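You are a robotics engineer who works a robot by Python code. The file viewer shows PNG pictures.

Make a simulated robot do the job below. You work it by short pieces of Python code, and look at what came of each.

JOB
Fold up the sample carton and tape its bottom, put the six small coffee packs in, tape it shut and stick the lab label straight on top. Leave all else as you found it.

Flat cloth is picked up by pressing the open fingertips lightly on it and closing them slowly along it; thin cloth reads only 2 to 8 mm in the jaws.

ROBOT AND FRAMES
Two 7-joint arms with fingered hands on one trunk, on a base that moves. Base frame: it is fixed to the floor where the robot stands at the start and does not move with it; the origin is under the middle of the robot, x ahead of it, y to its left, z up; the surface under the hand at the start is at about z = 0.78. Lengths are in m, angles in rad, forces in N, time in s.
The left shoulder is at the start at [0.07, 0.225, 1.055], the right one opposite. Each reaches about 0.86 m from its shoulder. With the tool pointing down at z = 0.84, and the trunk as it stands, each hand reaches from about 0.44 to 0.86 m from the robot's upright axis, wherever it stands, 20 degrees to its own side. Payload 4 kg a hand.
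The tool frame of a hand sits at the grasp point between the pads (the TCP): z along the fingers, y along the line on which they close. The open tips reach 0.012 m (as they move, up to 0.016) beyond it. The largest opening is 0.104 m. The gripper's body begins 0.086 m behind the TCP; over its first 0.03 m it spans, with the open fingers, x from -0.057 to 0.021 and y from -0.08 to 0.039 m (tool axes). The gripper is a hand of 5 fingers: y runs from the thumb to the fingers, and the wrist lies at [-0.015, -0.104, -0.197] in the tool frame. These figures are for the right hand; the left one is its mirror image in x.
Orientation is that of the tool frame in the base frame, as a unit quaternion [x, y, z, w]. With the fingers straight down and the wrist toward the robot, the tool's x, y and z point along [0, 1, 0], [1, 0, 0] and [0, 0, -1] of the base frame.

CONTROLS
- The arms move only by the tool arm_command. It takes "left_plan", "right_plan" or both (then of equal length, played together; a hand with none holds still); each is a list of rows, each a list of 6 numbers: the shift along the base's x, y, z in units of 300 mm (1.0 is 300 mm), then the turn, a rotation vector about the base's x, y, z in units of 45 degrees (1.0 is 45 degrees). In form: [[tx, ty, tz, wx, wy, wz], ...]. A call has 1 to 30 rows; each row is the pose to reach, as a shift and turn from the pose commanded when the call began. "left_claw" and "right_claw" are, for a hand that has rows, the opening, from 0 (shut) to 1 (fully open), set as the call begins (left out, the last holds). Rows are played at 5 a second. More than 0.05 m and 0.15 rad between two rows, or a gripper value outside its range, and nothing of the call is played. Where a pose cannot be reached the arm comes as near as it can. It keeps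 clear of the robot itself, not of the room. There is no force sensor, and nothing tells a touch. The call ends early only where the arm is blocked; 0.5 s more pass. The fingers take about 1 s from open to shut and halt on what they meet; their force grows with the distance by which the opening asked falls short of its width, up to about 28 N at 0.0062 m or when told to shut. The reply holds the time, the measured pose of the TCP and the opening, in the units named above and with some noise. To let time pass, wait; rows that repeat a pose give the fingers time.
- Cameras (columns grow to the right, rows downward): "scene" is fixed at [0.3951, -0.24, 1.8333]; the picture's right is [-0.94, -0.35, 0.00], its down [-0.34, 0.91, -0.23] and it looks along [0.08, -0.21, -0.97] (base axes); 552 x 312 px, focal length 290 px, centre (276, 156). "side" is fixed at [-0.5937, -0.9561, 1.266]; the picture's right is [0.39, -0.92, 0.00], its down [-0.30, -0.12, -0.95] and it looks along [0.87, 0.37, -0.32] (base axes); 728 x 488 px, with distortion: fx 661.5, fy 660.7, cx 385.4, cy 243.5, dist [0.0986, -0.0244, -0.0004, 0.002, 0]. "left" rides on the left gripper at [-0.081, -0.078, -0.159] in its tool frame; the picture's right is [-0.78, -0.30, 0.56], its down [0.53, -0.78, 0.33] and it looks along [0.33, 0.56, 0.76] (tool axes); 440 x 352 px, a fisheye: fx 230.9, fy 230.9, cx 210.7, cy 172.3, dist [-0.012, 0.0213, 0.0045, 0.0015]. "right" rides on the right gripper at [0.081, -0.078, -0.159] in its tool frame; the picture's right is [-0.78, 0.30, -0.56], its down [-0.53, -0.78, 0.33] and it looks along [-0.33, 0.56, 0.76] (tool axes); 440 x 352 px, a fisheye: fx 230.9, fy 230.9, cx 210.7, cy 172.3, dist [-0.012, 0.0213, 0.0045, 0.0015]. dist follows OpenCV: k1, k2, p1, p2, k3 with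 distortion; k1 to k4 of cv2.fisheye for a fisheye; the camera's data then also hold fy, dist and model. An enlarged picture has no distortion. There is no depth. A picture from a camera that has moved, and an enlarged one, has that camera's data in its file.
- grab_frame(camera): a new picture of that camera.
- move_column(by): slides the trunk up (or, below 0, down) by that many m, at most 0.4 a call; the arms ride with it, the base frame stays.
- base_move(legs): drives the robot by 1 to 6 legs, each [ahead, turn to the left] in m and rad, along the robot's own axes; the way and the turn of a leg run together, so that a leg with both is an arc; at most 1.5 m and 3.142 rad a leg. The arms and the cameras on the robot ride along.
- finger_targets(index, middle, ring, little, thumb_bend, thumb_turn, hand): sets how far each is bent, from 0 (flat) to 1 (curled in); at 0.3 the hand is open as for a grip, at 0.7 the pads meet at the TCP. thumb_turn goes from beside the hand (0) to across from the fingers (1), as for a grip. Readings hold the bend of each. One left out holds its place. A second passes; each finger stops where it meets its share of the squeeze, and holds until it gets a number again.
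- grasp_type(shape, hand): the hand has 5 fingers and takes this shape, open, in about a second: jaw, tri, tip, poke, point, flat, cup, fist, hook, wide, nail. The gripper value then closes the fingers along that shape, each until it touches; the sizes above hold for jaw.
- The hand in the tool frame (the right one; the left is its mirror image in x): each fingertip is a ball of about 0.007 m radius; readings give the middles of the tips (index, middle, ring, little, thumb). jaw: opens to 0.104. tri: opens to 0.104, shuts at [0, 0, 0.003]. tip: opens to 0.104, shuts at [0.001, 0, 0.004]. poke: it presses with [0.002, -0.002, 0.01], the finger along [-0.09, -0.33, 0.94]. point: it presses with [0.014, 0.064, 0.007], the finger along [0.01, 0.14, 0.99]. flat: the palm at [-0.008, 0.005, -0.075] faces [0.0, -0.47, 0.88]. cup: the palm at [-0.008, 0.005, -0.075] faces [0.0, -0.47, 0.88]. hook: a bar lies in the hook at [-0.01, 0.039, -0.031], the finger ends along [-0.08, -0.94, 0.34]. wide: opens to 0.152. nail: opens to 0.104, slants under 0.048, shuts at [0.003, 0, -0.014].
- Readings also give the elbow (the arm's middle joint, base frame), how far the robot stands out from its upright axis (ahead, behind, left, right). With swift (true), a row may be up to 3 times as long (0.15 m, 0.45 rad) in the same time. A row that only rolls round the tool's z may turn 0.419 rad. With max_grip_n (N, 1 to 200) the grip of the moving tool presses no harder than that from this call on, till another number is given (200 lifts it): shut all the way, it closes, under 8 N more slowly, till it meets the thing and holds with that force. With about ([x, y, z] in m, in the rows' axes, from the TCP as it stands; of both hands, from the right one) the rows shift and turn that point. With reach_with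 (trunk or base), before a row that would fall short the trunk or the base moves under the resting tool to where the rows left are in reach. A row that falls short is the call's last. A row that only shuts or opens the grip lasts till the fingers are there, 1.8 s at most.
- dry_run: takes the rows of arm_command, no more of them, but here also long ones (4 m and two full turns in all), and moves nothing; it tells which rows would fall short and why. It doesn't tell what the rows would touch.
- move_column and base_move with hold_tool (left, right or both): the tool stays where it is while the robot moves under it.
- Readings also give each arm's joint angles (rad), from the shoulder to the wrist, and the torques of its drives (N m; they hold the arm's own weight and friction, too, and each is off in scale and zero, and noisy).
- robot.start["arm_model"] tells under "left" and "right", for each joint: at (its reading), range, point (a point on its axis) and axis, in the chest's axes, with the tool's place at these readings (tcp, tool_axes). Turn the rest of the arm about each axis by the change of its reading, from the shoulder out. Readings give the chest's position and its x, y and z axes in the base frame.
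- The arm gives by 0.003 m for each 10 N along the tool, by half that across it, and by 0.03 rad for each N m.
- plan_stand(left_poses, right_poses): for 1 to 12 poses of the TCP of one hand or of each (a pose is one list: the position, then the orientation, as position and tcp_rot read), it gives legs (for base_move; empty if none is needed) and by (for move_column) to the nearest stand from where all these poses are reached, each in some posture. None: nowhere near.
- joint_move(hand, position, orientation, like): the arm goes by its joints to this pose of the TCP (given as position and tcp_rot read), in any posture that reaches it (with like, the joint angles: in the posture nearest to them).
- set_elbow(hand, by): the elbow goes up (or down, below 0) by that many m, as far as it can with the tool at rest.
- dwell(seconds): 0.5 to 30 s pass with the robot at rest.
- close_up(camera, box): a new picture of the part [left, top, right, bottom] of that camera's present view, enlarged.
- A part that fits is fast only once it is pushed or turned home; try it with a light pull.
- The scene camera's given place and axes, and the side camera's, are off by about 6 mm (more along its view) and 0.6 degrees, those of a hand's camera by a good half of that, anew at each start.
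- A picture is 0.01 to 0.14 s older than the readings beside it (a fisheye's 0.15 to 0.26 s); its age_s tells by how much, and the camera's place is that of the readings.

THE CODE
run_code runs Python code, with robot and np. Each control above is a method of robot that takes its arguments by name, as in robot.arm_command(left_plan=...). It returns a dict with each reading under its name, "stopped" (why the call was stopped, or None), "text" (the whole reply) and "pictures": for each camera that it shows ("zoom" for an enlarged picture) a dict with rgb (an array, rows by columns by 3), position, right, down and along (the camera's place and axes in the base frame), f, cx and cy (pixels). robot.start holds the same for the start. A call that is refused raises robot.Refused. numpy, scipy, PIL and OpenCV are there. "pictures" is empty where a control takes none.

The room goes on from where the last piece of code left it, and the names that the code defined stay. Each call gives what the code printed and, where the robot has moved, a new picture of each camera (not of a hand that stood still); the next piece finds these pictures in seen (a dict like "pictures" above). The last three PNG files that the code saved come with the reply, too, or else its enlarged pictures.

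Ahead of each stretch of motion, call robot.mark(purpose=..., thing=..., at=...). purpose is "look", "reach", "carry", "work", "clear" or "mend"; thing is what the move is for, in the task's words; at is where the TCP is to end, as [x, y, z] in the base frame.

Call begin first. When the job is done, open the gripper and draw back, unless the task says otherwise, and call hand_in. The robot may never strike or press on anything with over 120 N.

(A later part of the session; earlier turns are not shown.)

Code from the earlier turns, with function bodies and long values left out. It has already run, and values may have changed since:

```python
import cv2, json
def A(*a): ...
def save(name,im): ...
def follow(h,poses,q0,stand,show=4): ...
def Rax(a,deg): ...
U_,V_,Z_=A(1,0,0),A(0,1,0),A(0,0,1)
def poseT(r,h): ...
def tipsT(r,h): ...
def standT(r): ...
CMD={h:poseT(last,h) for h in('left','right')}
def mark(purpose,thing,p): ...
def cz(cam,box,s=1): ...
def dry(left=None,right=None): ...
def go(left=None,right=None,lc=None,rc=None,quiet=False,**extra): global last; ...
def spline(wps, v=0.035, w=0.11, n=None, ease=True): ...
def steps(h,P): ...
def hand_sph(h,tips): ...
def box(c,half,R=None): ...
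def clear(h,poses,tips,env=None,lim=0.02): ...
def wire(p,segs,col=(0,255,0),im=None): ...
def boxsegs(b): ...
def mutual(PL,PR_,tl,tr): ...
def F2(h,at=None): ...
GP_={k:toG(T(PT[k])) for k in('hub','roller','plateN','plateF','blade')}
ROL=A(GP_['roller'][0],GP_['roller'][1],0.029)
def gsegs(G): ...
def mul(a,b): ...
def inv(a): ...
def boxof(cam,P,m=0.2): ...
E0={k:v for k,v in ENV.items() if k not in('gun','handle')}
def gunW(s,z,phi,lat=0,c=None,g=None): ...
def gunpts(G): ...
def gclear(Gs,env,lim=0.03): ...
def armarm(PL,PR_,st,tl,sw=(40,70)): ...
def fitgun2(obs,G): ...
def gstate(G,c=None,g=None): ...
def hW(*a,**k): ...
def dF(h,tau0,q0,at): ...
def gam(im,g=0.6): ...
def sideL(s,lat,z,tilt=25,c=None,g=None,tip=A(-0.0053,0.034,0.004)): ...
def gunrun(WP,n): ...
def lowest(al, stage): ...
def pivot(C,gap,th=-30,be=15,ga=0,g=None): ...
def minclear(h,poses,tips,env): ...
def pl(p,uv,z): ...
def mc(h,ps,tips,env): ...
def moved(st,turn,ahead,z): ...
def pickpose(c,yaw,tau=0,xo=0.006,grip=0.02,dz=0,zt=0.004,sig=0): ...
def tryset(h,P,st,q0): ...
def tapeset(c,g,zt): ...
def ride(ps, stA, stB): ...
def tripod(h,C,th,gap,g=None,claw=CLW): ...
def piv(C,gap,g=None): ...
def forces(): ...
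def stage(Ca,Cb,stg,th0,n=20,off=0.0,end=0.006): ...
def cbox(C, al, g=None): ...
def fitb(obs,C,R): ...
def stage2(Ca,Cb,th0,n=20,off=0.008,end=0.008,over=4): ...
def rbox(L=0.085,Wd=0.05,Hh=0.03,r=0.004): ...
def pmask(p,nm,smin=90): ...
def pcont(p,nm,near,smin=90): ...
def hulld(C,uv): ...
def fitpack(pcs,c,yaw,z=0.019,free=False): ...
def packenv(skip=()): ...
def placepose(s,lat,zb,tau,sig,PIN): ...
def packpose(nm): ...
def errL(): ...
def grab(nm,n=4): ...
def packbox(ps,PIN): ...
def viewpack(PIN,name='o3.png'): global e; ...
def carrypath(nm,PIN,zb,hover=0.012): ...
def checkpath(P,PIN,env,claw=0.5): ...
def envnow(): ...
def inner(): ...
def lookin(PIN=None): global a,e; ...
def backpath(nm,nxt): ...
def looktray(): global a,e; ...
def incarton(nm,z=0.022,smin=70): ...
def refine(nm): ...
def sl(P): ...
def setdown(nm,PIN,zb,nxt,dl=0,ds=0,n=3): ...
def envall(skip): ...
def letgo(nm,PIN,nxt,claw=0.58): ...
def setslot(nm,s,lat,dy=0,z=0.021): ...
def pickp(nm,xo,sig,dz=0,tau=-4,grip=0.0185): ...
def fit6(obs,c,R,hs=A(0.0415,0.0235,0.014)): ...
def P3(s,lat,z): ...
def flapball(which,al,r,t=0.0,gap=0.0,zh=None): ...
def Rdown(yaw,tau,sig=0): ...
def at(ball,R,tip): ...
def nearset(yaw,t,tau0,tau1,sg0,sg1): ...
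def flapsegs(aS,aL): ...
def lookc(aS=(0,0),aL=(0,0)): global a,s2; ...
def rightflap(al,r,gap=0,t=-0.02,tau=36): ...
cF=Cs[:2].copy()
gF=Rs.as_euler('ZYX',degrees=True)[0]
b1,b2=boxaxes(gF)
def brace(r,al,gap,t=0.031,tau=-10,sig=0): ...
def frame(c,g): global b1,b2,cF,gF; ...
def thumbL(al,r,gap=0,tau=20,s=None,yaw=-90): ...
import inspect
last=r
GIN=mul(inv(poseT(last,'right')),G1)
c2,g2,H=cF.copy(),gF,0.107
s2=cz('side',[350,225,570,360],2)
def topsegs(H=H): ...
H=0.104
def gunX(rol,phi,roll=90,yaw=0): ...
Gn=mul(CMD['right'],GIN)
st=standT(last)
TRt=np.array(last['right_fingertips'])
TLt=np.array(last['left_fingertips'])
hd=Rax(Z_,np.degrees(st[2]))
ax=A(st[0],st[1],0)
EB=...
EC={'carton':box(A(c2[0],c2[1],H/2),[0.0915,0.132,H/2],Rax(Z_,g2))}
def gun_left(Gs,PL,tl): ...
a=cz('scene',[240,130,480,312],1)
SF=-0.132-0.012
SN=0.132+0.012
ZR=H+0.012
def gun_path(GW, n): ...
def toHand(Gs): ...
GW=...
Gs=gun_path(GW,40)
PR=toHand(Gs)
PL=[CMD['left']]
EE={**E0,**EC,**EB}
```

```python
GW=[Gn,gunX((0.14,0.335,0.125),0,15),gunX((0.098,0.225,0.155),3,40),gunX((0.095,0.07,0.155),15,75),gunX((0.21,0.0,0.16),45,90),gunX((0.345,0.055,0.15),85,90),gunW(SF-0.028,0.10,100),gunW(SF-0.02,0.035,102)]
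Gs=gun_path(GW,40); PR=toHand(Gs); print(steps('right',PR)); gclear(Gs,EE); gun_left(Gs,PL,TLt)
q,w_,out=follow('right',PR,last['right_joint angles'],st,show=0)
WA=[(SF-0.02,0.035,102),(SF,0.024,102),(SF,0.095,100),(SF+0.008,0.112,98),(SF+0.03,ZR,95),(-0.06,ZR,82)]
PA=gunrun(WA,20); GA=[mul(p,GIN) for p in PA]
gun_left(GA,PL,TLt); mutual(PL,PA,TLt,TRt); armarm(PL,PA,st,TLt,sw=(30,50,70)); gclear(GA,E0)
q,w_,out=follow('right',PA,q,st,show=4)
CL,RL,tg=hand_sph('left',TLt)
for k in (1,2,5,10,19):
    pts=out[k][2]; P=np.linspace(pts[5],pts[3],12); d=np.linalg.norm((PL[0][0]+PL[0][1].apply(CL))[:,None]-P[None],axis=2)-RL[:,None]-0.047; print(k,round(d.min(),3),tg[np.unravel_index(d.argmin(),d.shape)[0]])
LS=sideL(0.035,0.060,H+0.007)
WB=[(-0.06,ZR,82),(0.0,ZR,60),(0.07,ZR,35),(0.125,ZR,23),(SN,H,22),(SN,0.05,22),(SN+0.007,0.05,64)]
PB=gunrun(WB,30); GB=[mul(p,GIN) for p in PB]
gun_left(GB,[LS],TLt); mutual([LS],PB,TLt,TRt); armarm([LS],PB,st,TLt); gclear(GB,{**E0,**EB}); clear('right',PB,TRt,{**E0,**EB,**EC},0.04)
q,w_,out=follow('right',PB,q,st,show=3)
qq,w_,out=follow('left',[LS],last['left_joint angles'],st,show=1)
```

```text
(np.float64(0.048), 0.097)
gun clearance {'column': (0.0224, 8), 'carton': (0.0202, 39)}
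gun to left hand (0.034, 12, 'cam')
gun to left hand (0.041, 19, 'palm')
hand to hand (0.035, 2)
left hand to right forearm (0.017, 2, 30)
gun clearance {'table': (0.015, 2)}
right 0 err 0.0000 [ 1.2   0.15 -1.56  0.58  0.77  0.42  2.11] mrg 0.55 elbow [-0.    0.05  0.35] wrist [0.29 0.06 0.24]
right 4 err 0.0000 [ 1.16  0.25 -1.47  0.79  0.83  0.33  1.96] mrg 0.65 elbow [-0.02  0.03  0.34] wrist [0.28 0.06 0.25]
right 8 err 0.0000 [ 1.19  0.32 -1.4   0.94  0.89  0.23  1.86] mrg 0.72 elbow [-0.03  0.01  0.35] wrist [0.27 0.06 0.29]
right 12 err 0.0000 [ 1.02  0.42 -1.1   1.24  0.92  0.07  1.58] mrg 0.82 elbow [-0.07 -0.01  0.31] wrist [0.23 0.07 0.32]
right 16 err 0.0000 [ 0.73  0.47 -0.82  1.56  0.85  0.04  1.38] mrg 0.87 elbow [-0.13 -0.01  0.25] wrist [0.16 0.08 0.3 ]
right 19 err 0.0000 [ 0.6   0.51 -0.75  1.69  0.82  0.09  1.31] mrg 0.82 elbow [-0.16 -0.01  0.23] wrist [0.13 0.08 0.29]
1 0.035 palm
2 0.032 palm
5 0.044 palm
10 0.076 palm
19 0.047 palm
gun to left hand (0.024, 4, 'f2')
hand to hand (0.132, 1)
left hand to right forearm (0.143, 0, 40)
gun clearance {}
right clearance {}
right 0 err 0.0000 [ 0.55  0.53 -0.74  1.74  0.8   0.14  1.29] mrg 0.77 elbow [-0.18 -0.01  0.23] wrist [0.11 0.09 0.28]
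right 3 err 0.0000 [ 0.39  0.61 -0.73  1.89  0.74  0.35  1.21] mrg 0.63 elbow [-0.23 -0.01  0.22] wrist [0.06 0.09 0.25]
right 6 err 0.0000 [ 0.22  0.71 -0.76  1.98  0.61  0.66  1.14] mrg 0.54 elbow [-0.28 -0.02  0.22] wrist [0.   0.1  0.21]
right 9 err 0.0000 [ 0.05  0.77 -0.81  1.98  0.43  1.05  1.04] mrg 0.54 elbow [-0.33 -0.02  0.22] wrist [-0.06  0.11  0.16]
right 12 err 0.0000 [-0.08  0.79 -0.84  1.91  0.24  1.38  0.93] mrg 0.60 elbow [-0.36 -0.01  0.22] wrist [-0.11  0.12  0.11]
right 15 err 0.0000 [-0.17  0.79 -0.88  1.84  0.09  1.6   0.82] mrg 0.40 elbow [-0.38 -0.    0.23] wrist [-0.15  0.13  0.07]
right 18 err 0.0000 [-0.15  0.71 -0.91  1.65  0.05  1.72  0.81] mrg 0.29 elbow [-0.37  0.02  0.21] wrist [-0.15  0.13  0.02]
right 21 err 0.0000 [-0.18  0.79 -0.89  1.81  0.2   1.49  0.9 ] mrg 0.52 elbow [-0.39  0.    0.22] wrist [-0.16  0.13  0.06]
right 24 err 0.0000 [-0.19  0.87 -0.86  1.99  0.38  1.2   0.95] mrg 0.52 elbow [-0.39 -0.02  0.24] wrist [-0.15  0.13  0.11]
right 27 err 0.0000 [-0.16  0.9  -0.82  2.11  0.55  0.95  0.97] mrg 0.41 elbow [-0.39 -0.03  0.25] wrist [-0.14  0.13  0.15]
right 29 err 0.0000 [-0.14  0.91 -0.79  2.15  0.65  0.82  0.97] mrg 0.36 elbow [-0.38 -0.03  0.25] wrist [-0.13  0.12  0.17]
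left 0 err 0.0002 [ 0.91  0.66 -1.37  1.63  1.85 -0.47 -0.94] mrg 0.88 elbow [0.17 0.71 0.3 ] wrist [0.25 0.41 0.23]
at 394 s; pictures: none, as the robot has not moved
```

```python
GW1=[Gn,gunX((0.14,0.335,0.125),0,15),gunX((0.098,0.225,0.155),3,40),gunX((0.095,0.07,0.155),15,75),gunX((0.21,0.0,0.16),45,90),gunX((0.27,0.01,0.16),62,90)]
Gs=gun_path(GW1,30); PR=toHand(Gs); print(steps('right',PR)); gclear(Gs,EE); gun_left(Gs,PL,TLt)
mark('carry','tape gun',hW(SF-0.02,0.035,104)[0])
go(right=PR)
Gn=mul(poseT(last,'right'),GIN)
a=cz('scene',boxof('scene',gunpts(Gn),0.25),2); s2=cz('side',boxof('side',gunpts(Gn),0.2),2)
save('a.png',wire(a,gsegs(Gn),im=gam(a['rgb'],0.8))); save('b.png',wire(s2,gsegs(Gn),im=gam(s2['rgb'],0.8)))
```

```text
(np.float64(0.0406), 0.093)
gun clearance {'column': (0.0225, 7), 'carton': (0.0207, 8)}
gun to left hand (0.036, 11, 'cam')
t 400.4 stopped None stand [-0.254  0.431 -0.382  0.467]
left p [0.1707 0.1463 0.117 ] dp [-1.2 -3.3  6.9] dR [-0.2 -0.  -0. ] w 0.0579 jaw [0.48, 0.47, 0.46, 0.47, 0.48, 1.0] 
   q [1.169, 0.248, -1.506, 1.489, 1.251, -0.855, -0.108] tau [13.23, 1.86, 4.12, 0.9, -0.23, -0.09, -0.19] elbow [0.2  0.56 0.34]
right p [0.2153 0.0773 0.4008] dp [-0.9  0.2 -0.4] dR [ 0.1 -0.6  0. ] w 0.006 fingers [0.81, 0.93, 0.92, 0.9, 0.71, 1.0] 
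   q [0.49, 0.792, -0.646, 1.682, 0.487, 0.63, 1.679] tau [10.26, 9.53, 11.21, 6.38, 0.35, 1.02, -0.25] elbow [-0.24 -0.06  0.26]
at 400 s; pictures: scene, right, side, a.png, b.png
```

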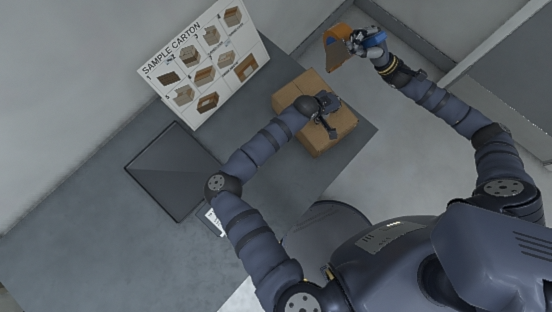

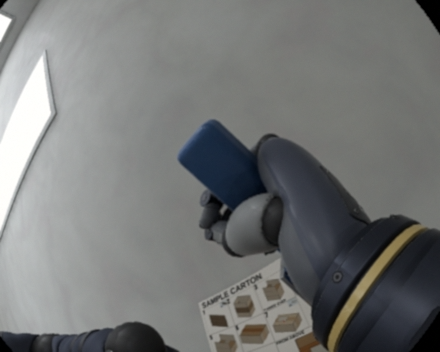

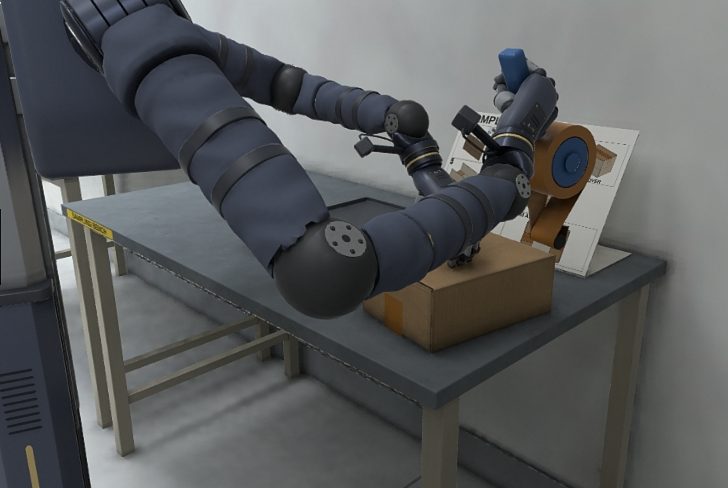

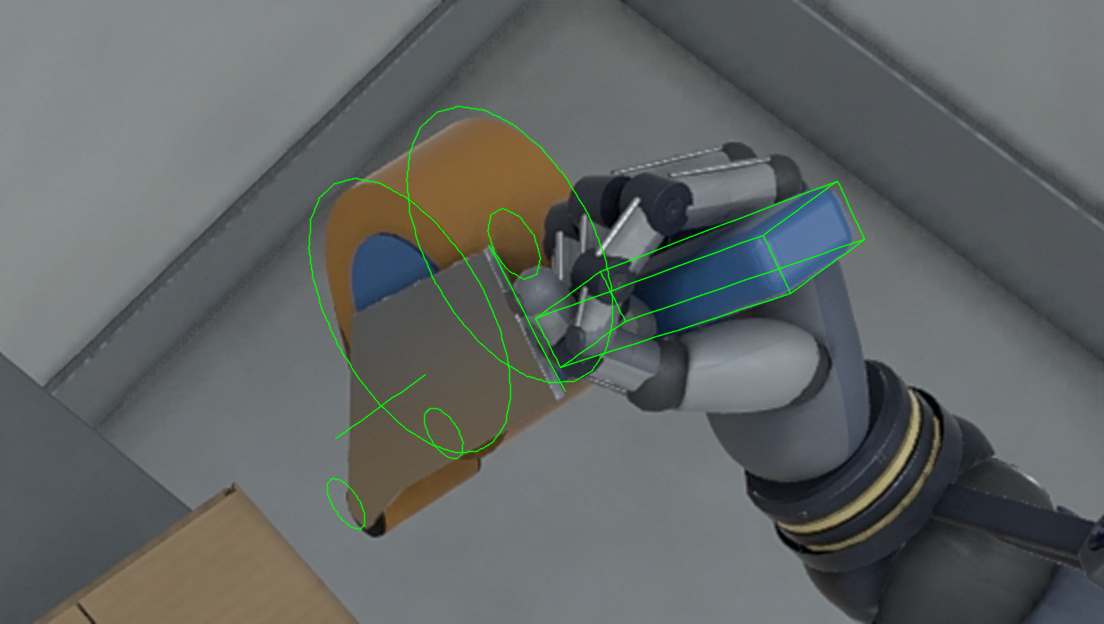

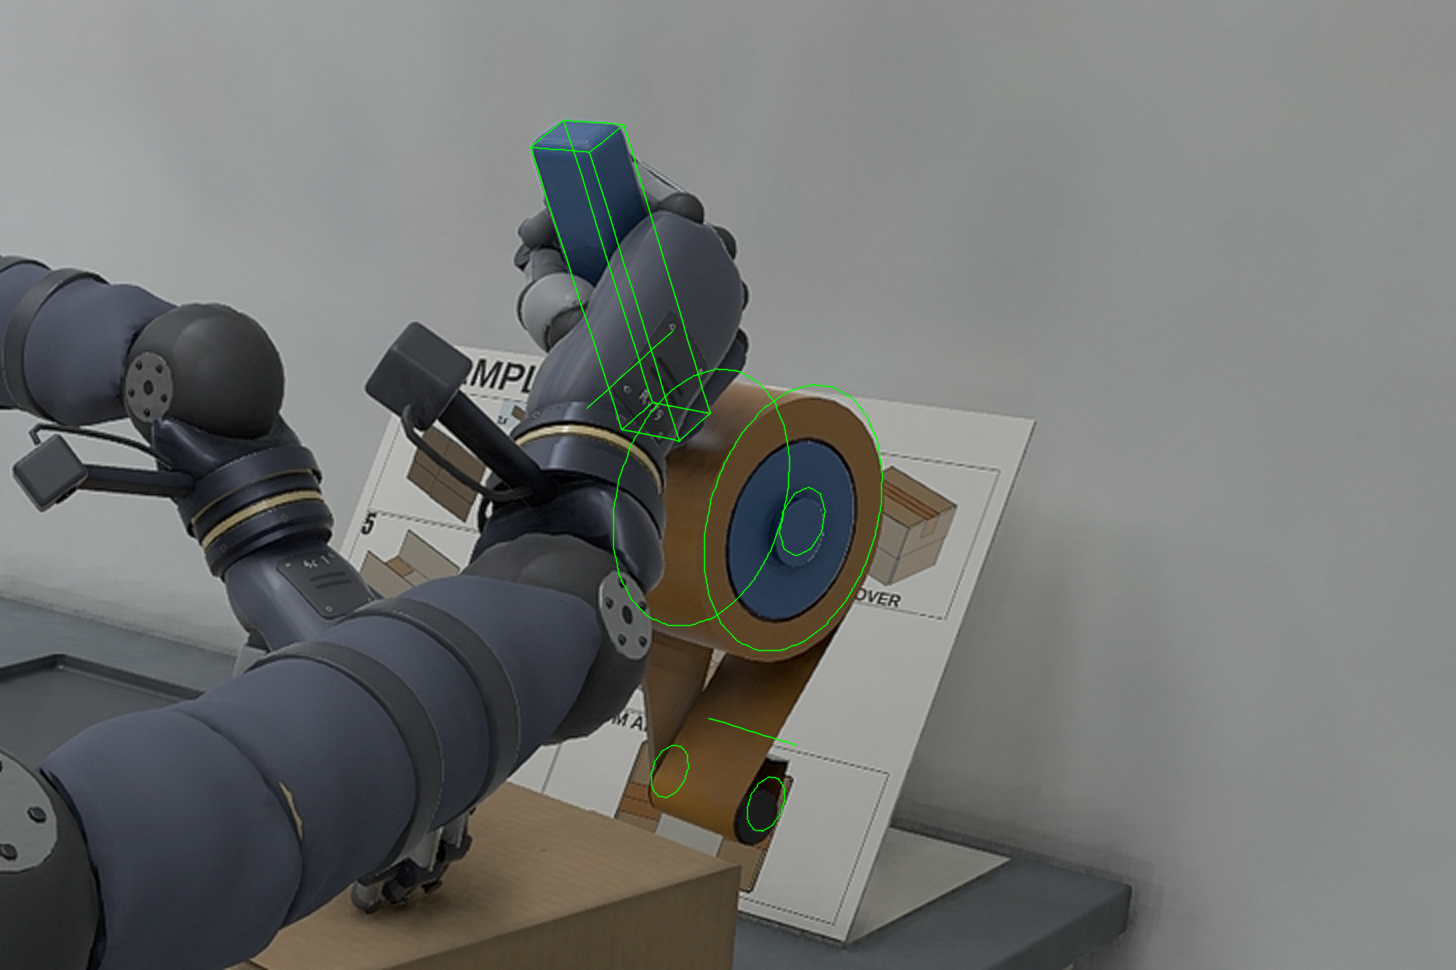

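```python
obs=[(s2,(802,531),GP_['hub']),(s2,(756,816),GP_['roller']),(s2,(578,137),A(-0.188,-0.027,0.028)),(a,(487,250),GP_['plateF']),(a,(558,399),GP_['plateN']),(a,(808,238),A(-0.188,-0.027,0.028)),(a,(366,514),A(0.1053,-0.0597,0.002))]
G1=fitgun2(obs,Gn); gstate(G1); gstate(Gn)
save('a.png',wire(a,gsegs(G1),im=gam(a['rgb'],0.8))); save('b.png',wire(s2,gsegs(G1),im=gam(s2['rgb'],0.8)))
```

```text
shift mm [ 0.2  0.8 -1. ] rot deg [-0.2  1.9 -1.4] res mm [-1.1  0.4  1.3  0.4 -0.7 -0.5  0.7  0.1  2.7 -0.8 -0.9 -0.4 -1.7  0.3]
roller s -0.0659 lat -0.1274 z 0.1565 phi 63.3  axis yaw 1.3 tilt 0.3
roller s -0.0731 lat -0.1245 z 0.1600 phi 61.4  axis yaw -0.0 tilt -0.2
at 400 s; pictures: a.png, b.png
```

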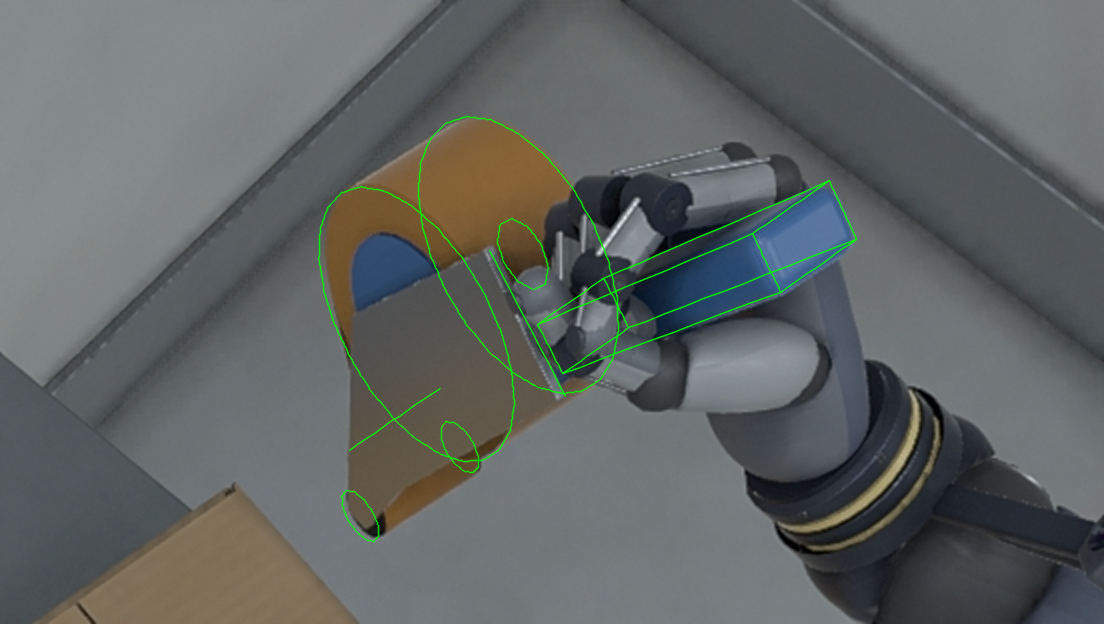

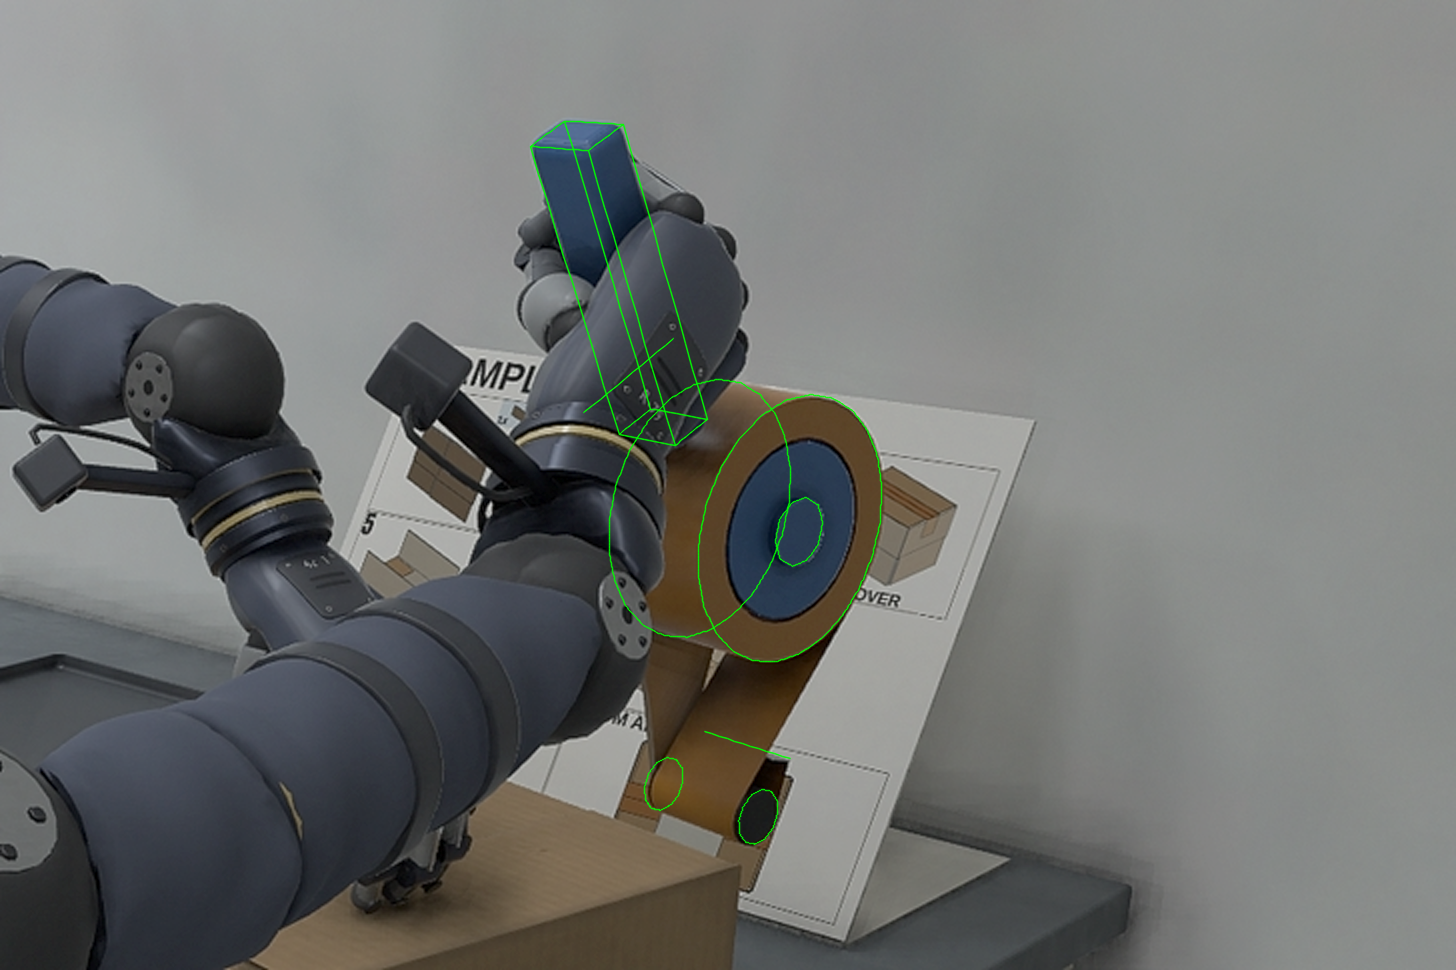

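```python
GIN=mul(inv(poseT(last,'right')),G1)
Gc=mul(CMD['right'],GIN)
GW2=[Gc,gunX((0.35,0.055,0.145),87,90),gunW(SF-0.028,0.10,100),gunW(SF-0.018,0.030,104)]
Gs=gun_path(GW2,15); PR=toHand(Gs); print(steps('right',PR)); gclear(Gs,EE); gun_left(Gs,PL,TLt); mutual(PL,PR,TLt,TRt)
q,w_,out=follow('right',PR,last['right_joint angles'],st,show=5)
dry(right=PR)
```

```text
(np.float64(0.0377), 0.071)
gun clearance {'carton': (0.0181, 14)}
gun to left hand (0.083, 0, 'f3')
hand to hand (0.056, 14)
right 0 err 0.0000 [ 0.56  0.78 -0.69  1.65  0.49  0.57  1.71] mrg 0.87 elbow [-0.22 -0.06  0.27] wrist [ 0.08 -0.03  0.28]
right 5 err 0.0000 [ 0.98  0.59 -1.02  1.3   0.55  0.34  1.9 ] mrg 0.99 elbow [-0.11 -0.05  0.32] wrist [ 0.2  -0.01  0.32]
right 10 err 0.0000 [ 1.25  0.2  -1.45  0.69  0.67  0.36  2.16] mrg 0.60 elbow [-0.    0.04  0.37] wrist [0.3  0.05 0.3 ]
right 14 err 0.0000 [ 1.2   0.02 -1.6   0.31  0.65  0.55  2.32] mrg 0.28 elbow [0.02 0.09 0.35] wrist [0.3  0.05 0.24]
every row is in reach
right fingertips at the last pose, as now bent (base frame): [[0.657, -0.764, 1.038], [0.634, -0.779, 1.024], [0.628, -0.775, 1.011], [0.628, -0.776, 1.0], [0.676, -0.767, 1.028]]
at 400 s; pictures: scene, side
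```

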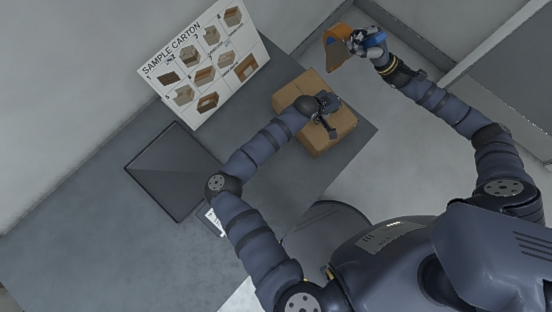

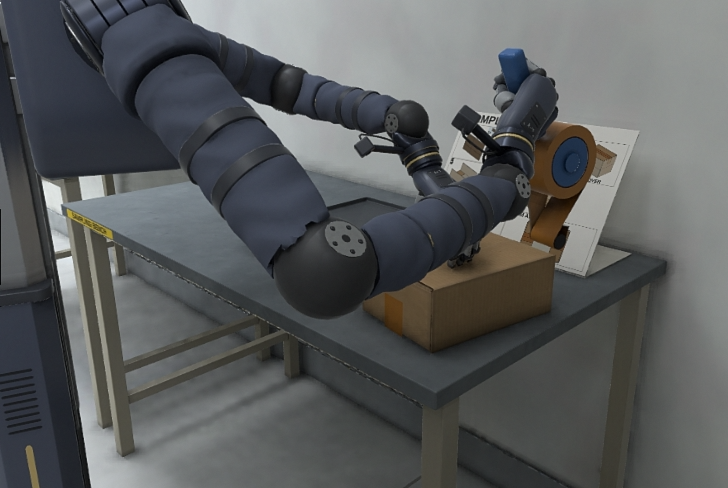

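```python
GW2=[Gc,gunX((0.35,0.055,0.145),85,90),gunW(SF-0.026,0.10,97),gunW(SF-0.016,0.030,100)]
Gs=gun_path(GW2,16); PR=toHand(Gs); print(steps('right',PR)); gclear(Gs,EE); mutual(PL,PR,TLt,TRt)
mark('carry','tape gun',PR[-1][0])
go(right=PR)
def gunlook():
    global a,s2,Gn,pL
    Gn=mul(poseT(last,'right'),GIN); gstate(Gn)
    a=cz('scene',boxof('scene',gunpts(Gn),0.25),2); s2=cz('side',boxof('side',gunpts(Gn),0.2),2)
    save('a.png',wire(a,gsegs(Gn),im=gam(a['rgb'],0.8))); save('b.png',wire(s2,gsegs(Gn),im=gam(s2['rgb'],0.8)))
gunlook()
tau0=np.array(last['right_joint torques']); q0=np.array(last['right_joint angles'])
pL=robot.grab_frame(camera='left')['pictures']['left']; save('c.png',cv2.resize(gam(pL['rgb'],0.8),None,fx=2,fy=2))
```

```text
(np.float64(0.0329), 0.065)
gun clearance {'carton': (0.0162, 15)}
hand to hand (0.042, 15)
t 404.1 stopped None stand [-0.253  0.431 -0.382  0.468]
left p [0.1708 0.1465 0.117 ] dp [-1.2 -3.2  6.9] dR [-0.2 -0.  -0. ] w 0.058 jaw [0.48, 0.47, 0.46, 0.47, 0.48, 1.0] 
   q [1.169, 0.246, -1.506, 1.489, 1.253, -0.855, -0.11] tau [13.45, 2.38, 4.36, 1.18, -0.34, 0.08, -0.13] elbow [0.2  0.55 0.34]
right p [0.4822 0.1608 0.262 ] dp [-0.8  0.4 -0.2] dR [-0.3  0.1  0.1] w 0.006 fingers [0.81, 0.93, 0.92, 0.9, 0.71, 1.0] 
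   q [1.096, 0.157, -1.283, 0.609, 0.457, 0.44, 2.155] tau [16.53, -0.73, 7.57, 3.94, 0.44, 0.97, -0.12] elbow [-0.01  0.06  0.32]
roller s -0.1590 lat -0.0013 z 0.0302 phi 100.1  axis yaw -0.1 tilt 0.3
at 404 s; pictures: scene, right, side, a.png, b.png, c.png
```

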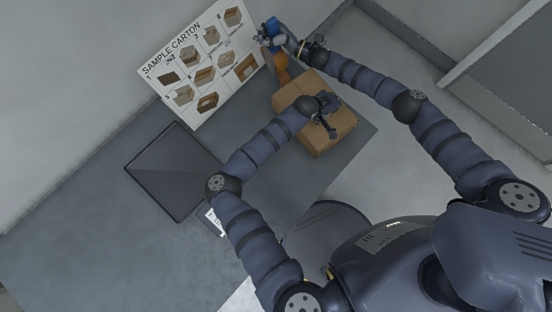

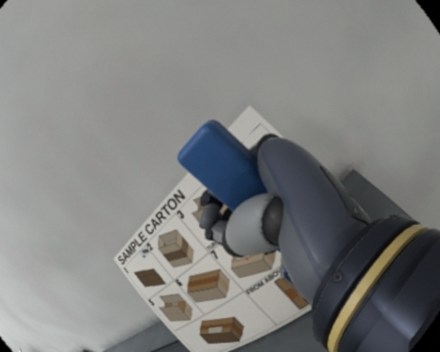

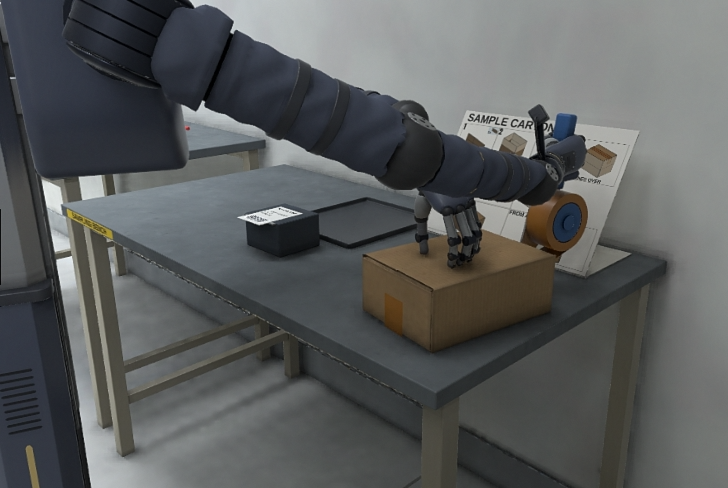

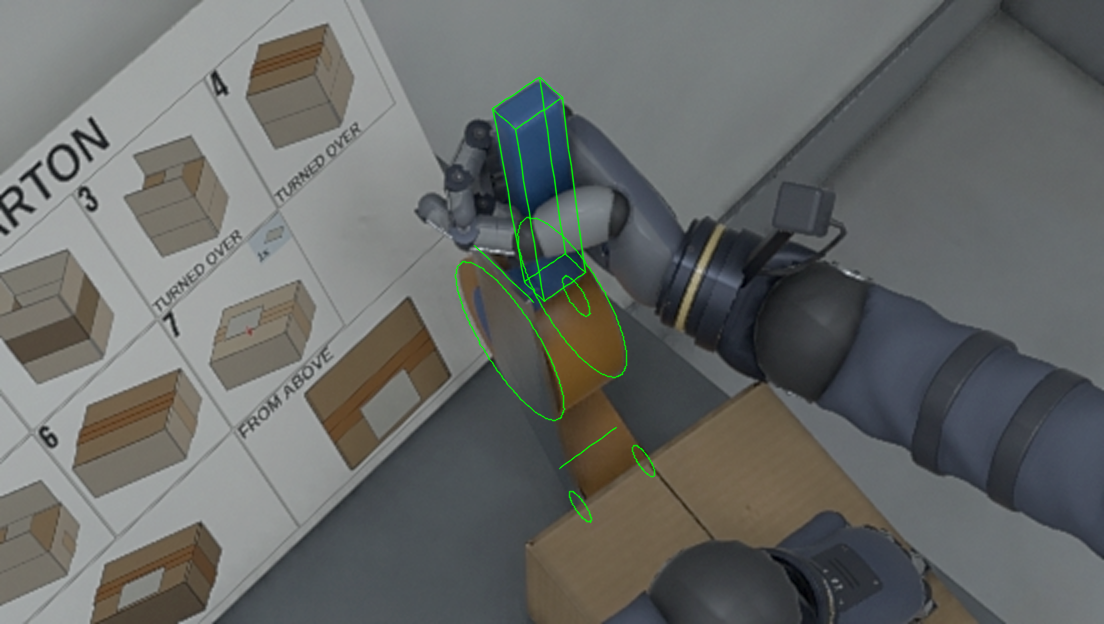

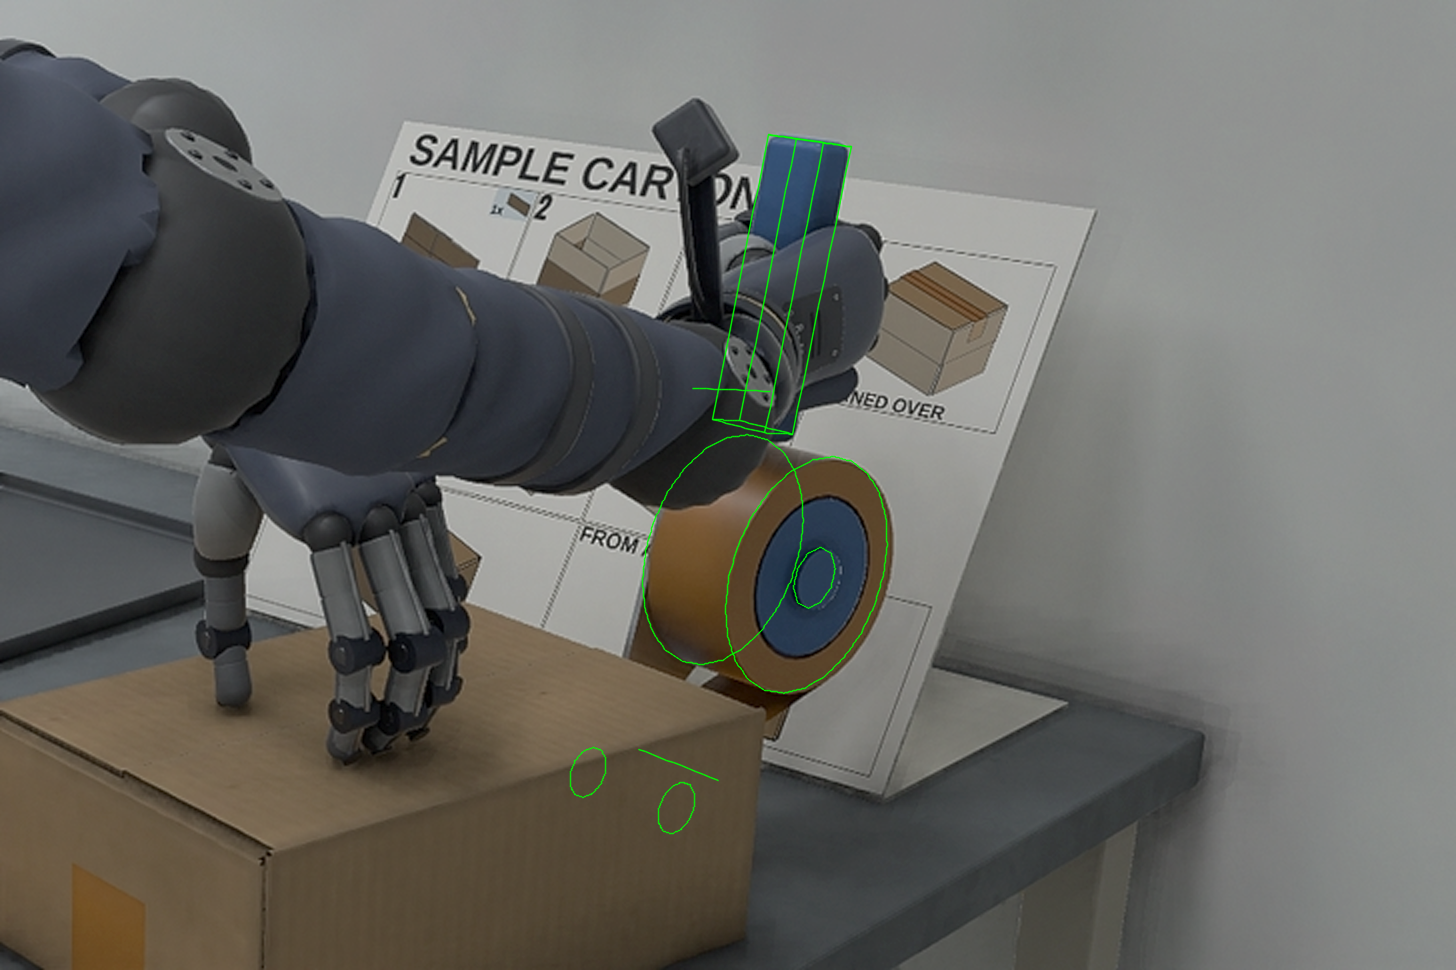

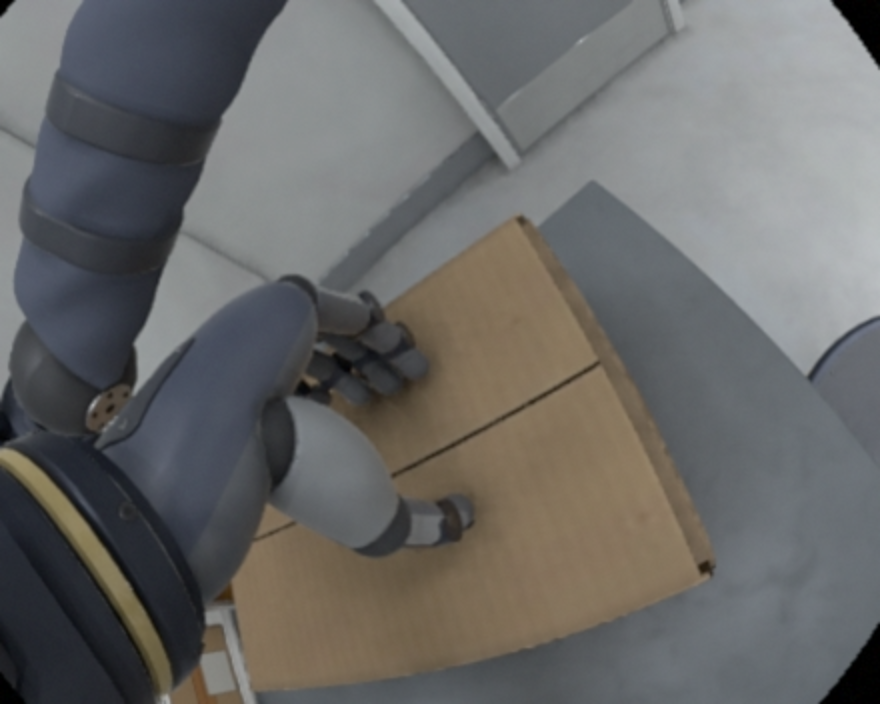

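```python
PA=gunrun([(SF-0.016,0.030,100),(SF-0.002,0.022,102),(SF+0.013,0.021,104)],7); mutual(PL,PA,TLt,TRt); armarm(PL,PA,st,TLt,sw=(30,50))
mark('work','tape gun on the carton',PA[-1][0])
go(right=PA)
Gn=mul(poseT(last,'right'),GIN); print(dF('right',tau0,q0,Gn[0]+Gn[1].apply(ROL)))
gunlook()
```

```text
hand to hand (0.031, 6)
left hand to right forearm (0.014, 6, 30)
t 405.8 stopped None stand [-0.253  0.431 -0.382  0.468]
left p [0.1708 0.1464 0.117 ] dp [-1.1 -3.3  6.9] dR [-0.2 -0.  -0. ] w 0.0579 jaw [0.48, 0.47, 0.46, 0.47, 0.48, 1.0] 
   q [1.169, 0.246, -1.506, 1.489, 1.253, -0.855, -0.108] tau [13.34, 2.27, 3.89, 0.79, -0.38, -0.03, -0.11] elbow [0.2  0.55 0.34]
right p [0.4707 0.1633 0.2459] dp [0.5 0.8 0.1] dR [-0.2 -1.   0.5] w 0.0074 fingers [0.81, 0.93, 0.92, 0.9, 0.71, 1.0] 
   q [1.063, 0.213, -1.288, 0.716, 0.464, 0.375, 2.164] tau [15.41, -0.88, 7.83, 3.75, 0.44, 0.91, 0.27] elbow [-0.02  0.04  0.31]
('F(b1,b2,z)', array([2.3, 0.5, 0.4]), array([1.6, 1.1, 3. ]))
roller s -0.1358 lat -0.0005 z 0.0192 phi 103.0  axis yaw -0.5 tilt 0.1
at 406 s; pictures: scene, right, side, a.png, b.png
```

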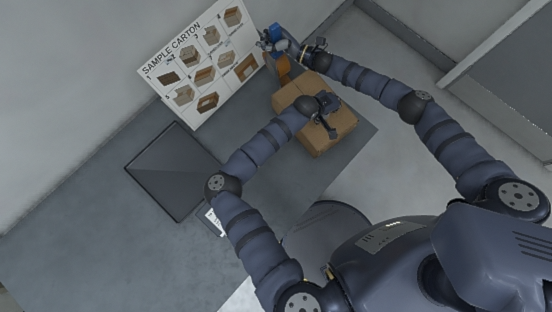

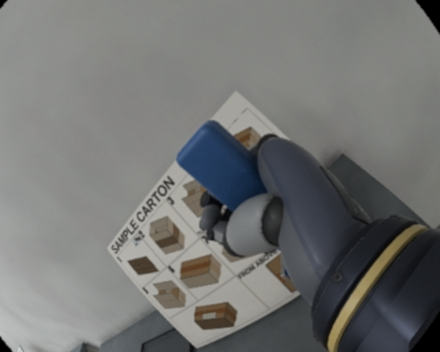

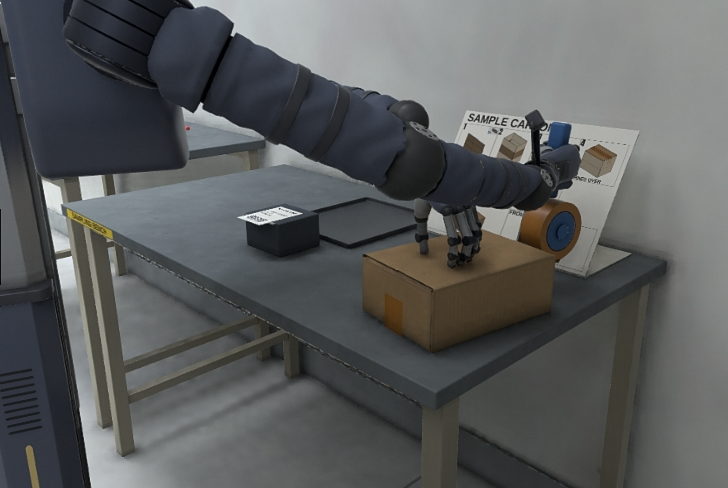

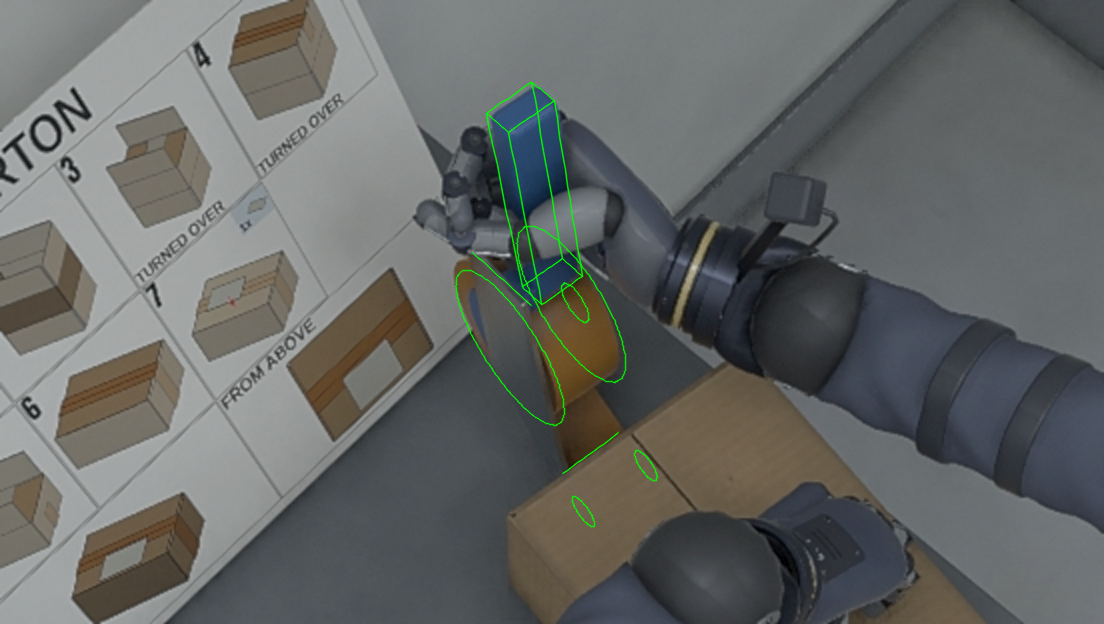

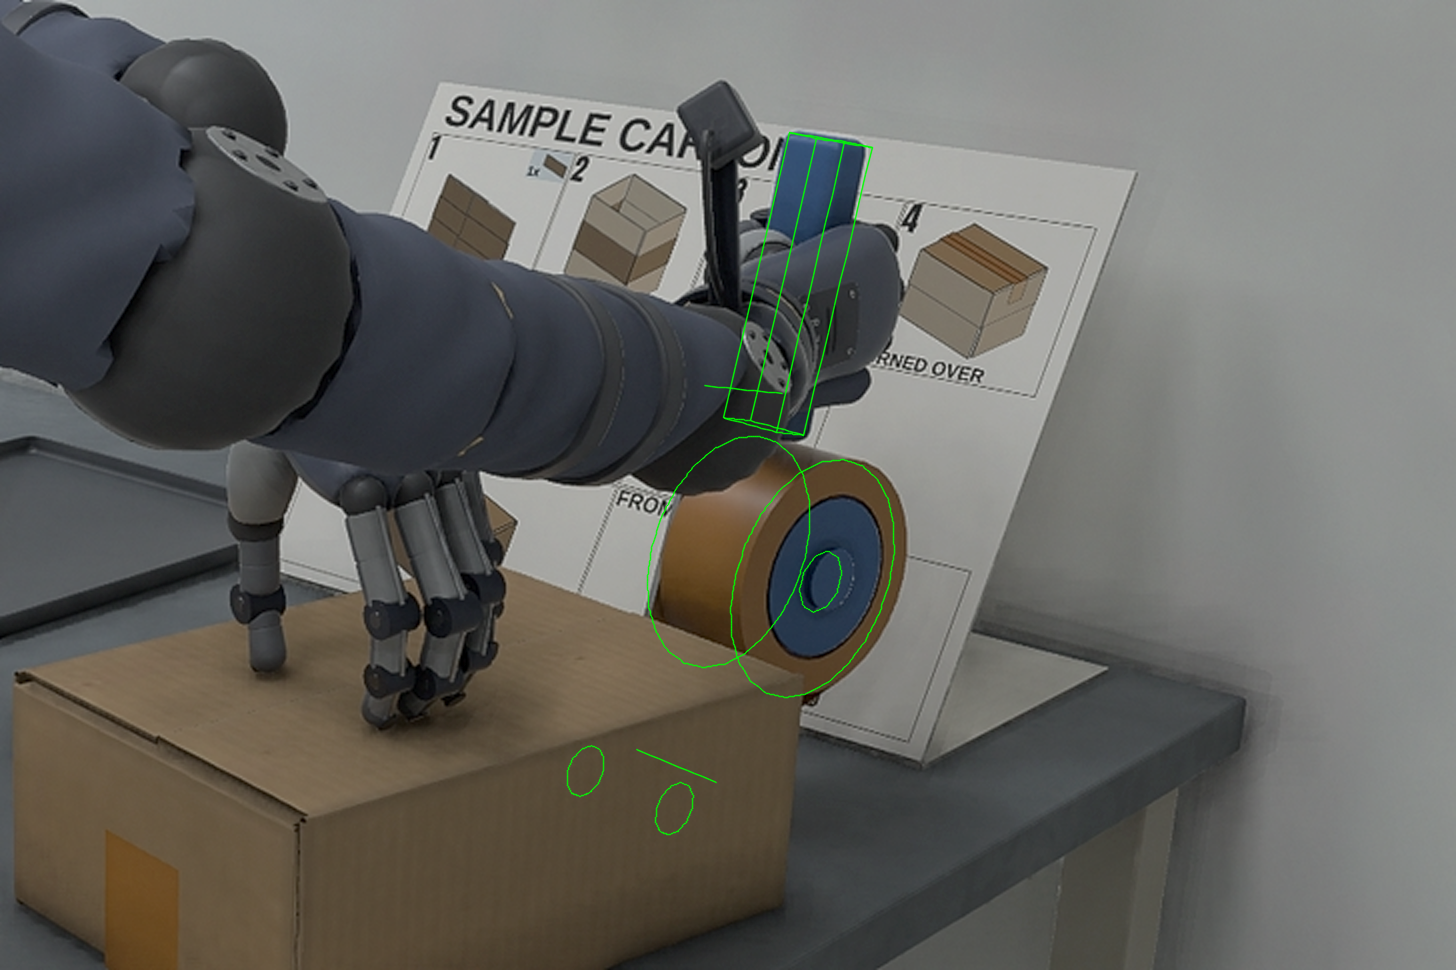

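```python
PA=gunrun([(SF+0.013,0.021,104),(SF+0.022,0.0245,106.3)],2)+[hW(SF+0.022,0.0245,106.3)]+gunrun([(SF+0.022,0.0245,106.3),(SF+0.022,0.095,105),(SF+0.020,0.108,103),(SF+0.020,0.115,101),(SF+0.034,0.110,96),(-0.065,0.110,85)],27)
mutual(PL,PA,TLt,TRt); armarm(PL,PA,st,TLt,sw=(30,50)); gun_left([mul(p,GIN) for p in PA],PL,TLt); print(steps('right',PA))
mark('work','tape on the top seam',PA[-1][0])
go(right=PA)
Gn=mul(poseT(last,'right'),GIN); print(dF('right',tau0,q0,Gn[0]+Gn[1].apply(ROL)))
gunlook()
```

```text
hand to hand (0.031, 0)
left hand to right forearm (0.015, 0, 30)
gun to left hand (0.049, 29, 'palm')
(np.float64(0.0153), 0.039)
t 412.2 stopped None stand [-0.254  0.431 -0.382  0.466]
left p [0.171  0.1463 0.1154] dp [-1.  -3.3  5.3] dR [-0.1 -0.1 -0. ] w 0.0586 jaw [0.47, 0.47, 0.46, 0.47, 0.48, 1.0] 
   q [1.169, 0.246, -1.508, 1.485, 1.251, -0.857, -0.108] tau [13.13, 1.95, 4.57, 1.61, -0.16, 0.06, -0.13] elbow [0.2  0.56 0.34]
right p [0.3266 0.1859 0.3627] dp [-0.1  0.2  3.1] dR [-0.9 -0.  -0. ] w 0.0194 fingers [0.85, 0.93, 0.91, 0.89, 0.75, 1.0] 
   q [0.63, 0.478, -0.745, 1.628, 0.316, 0.096, 1.824] tau [8.81, 3.33, 5.82, 4.38, 0.04, 0.41, 0.05] elbow [-0.15 -0.    0.23]
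('F(b1,b2,z)', array([-0.5,  0.7, -5.9]), array([2.2, 0.9, 2.3]))
roller s -0.0656 lat -0.0037 z 0.1139 phi 84.8  axis yaw 0.0 tilt 0.9
at 412 s; pictures: scene, right, side, a.png, b.png
```

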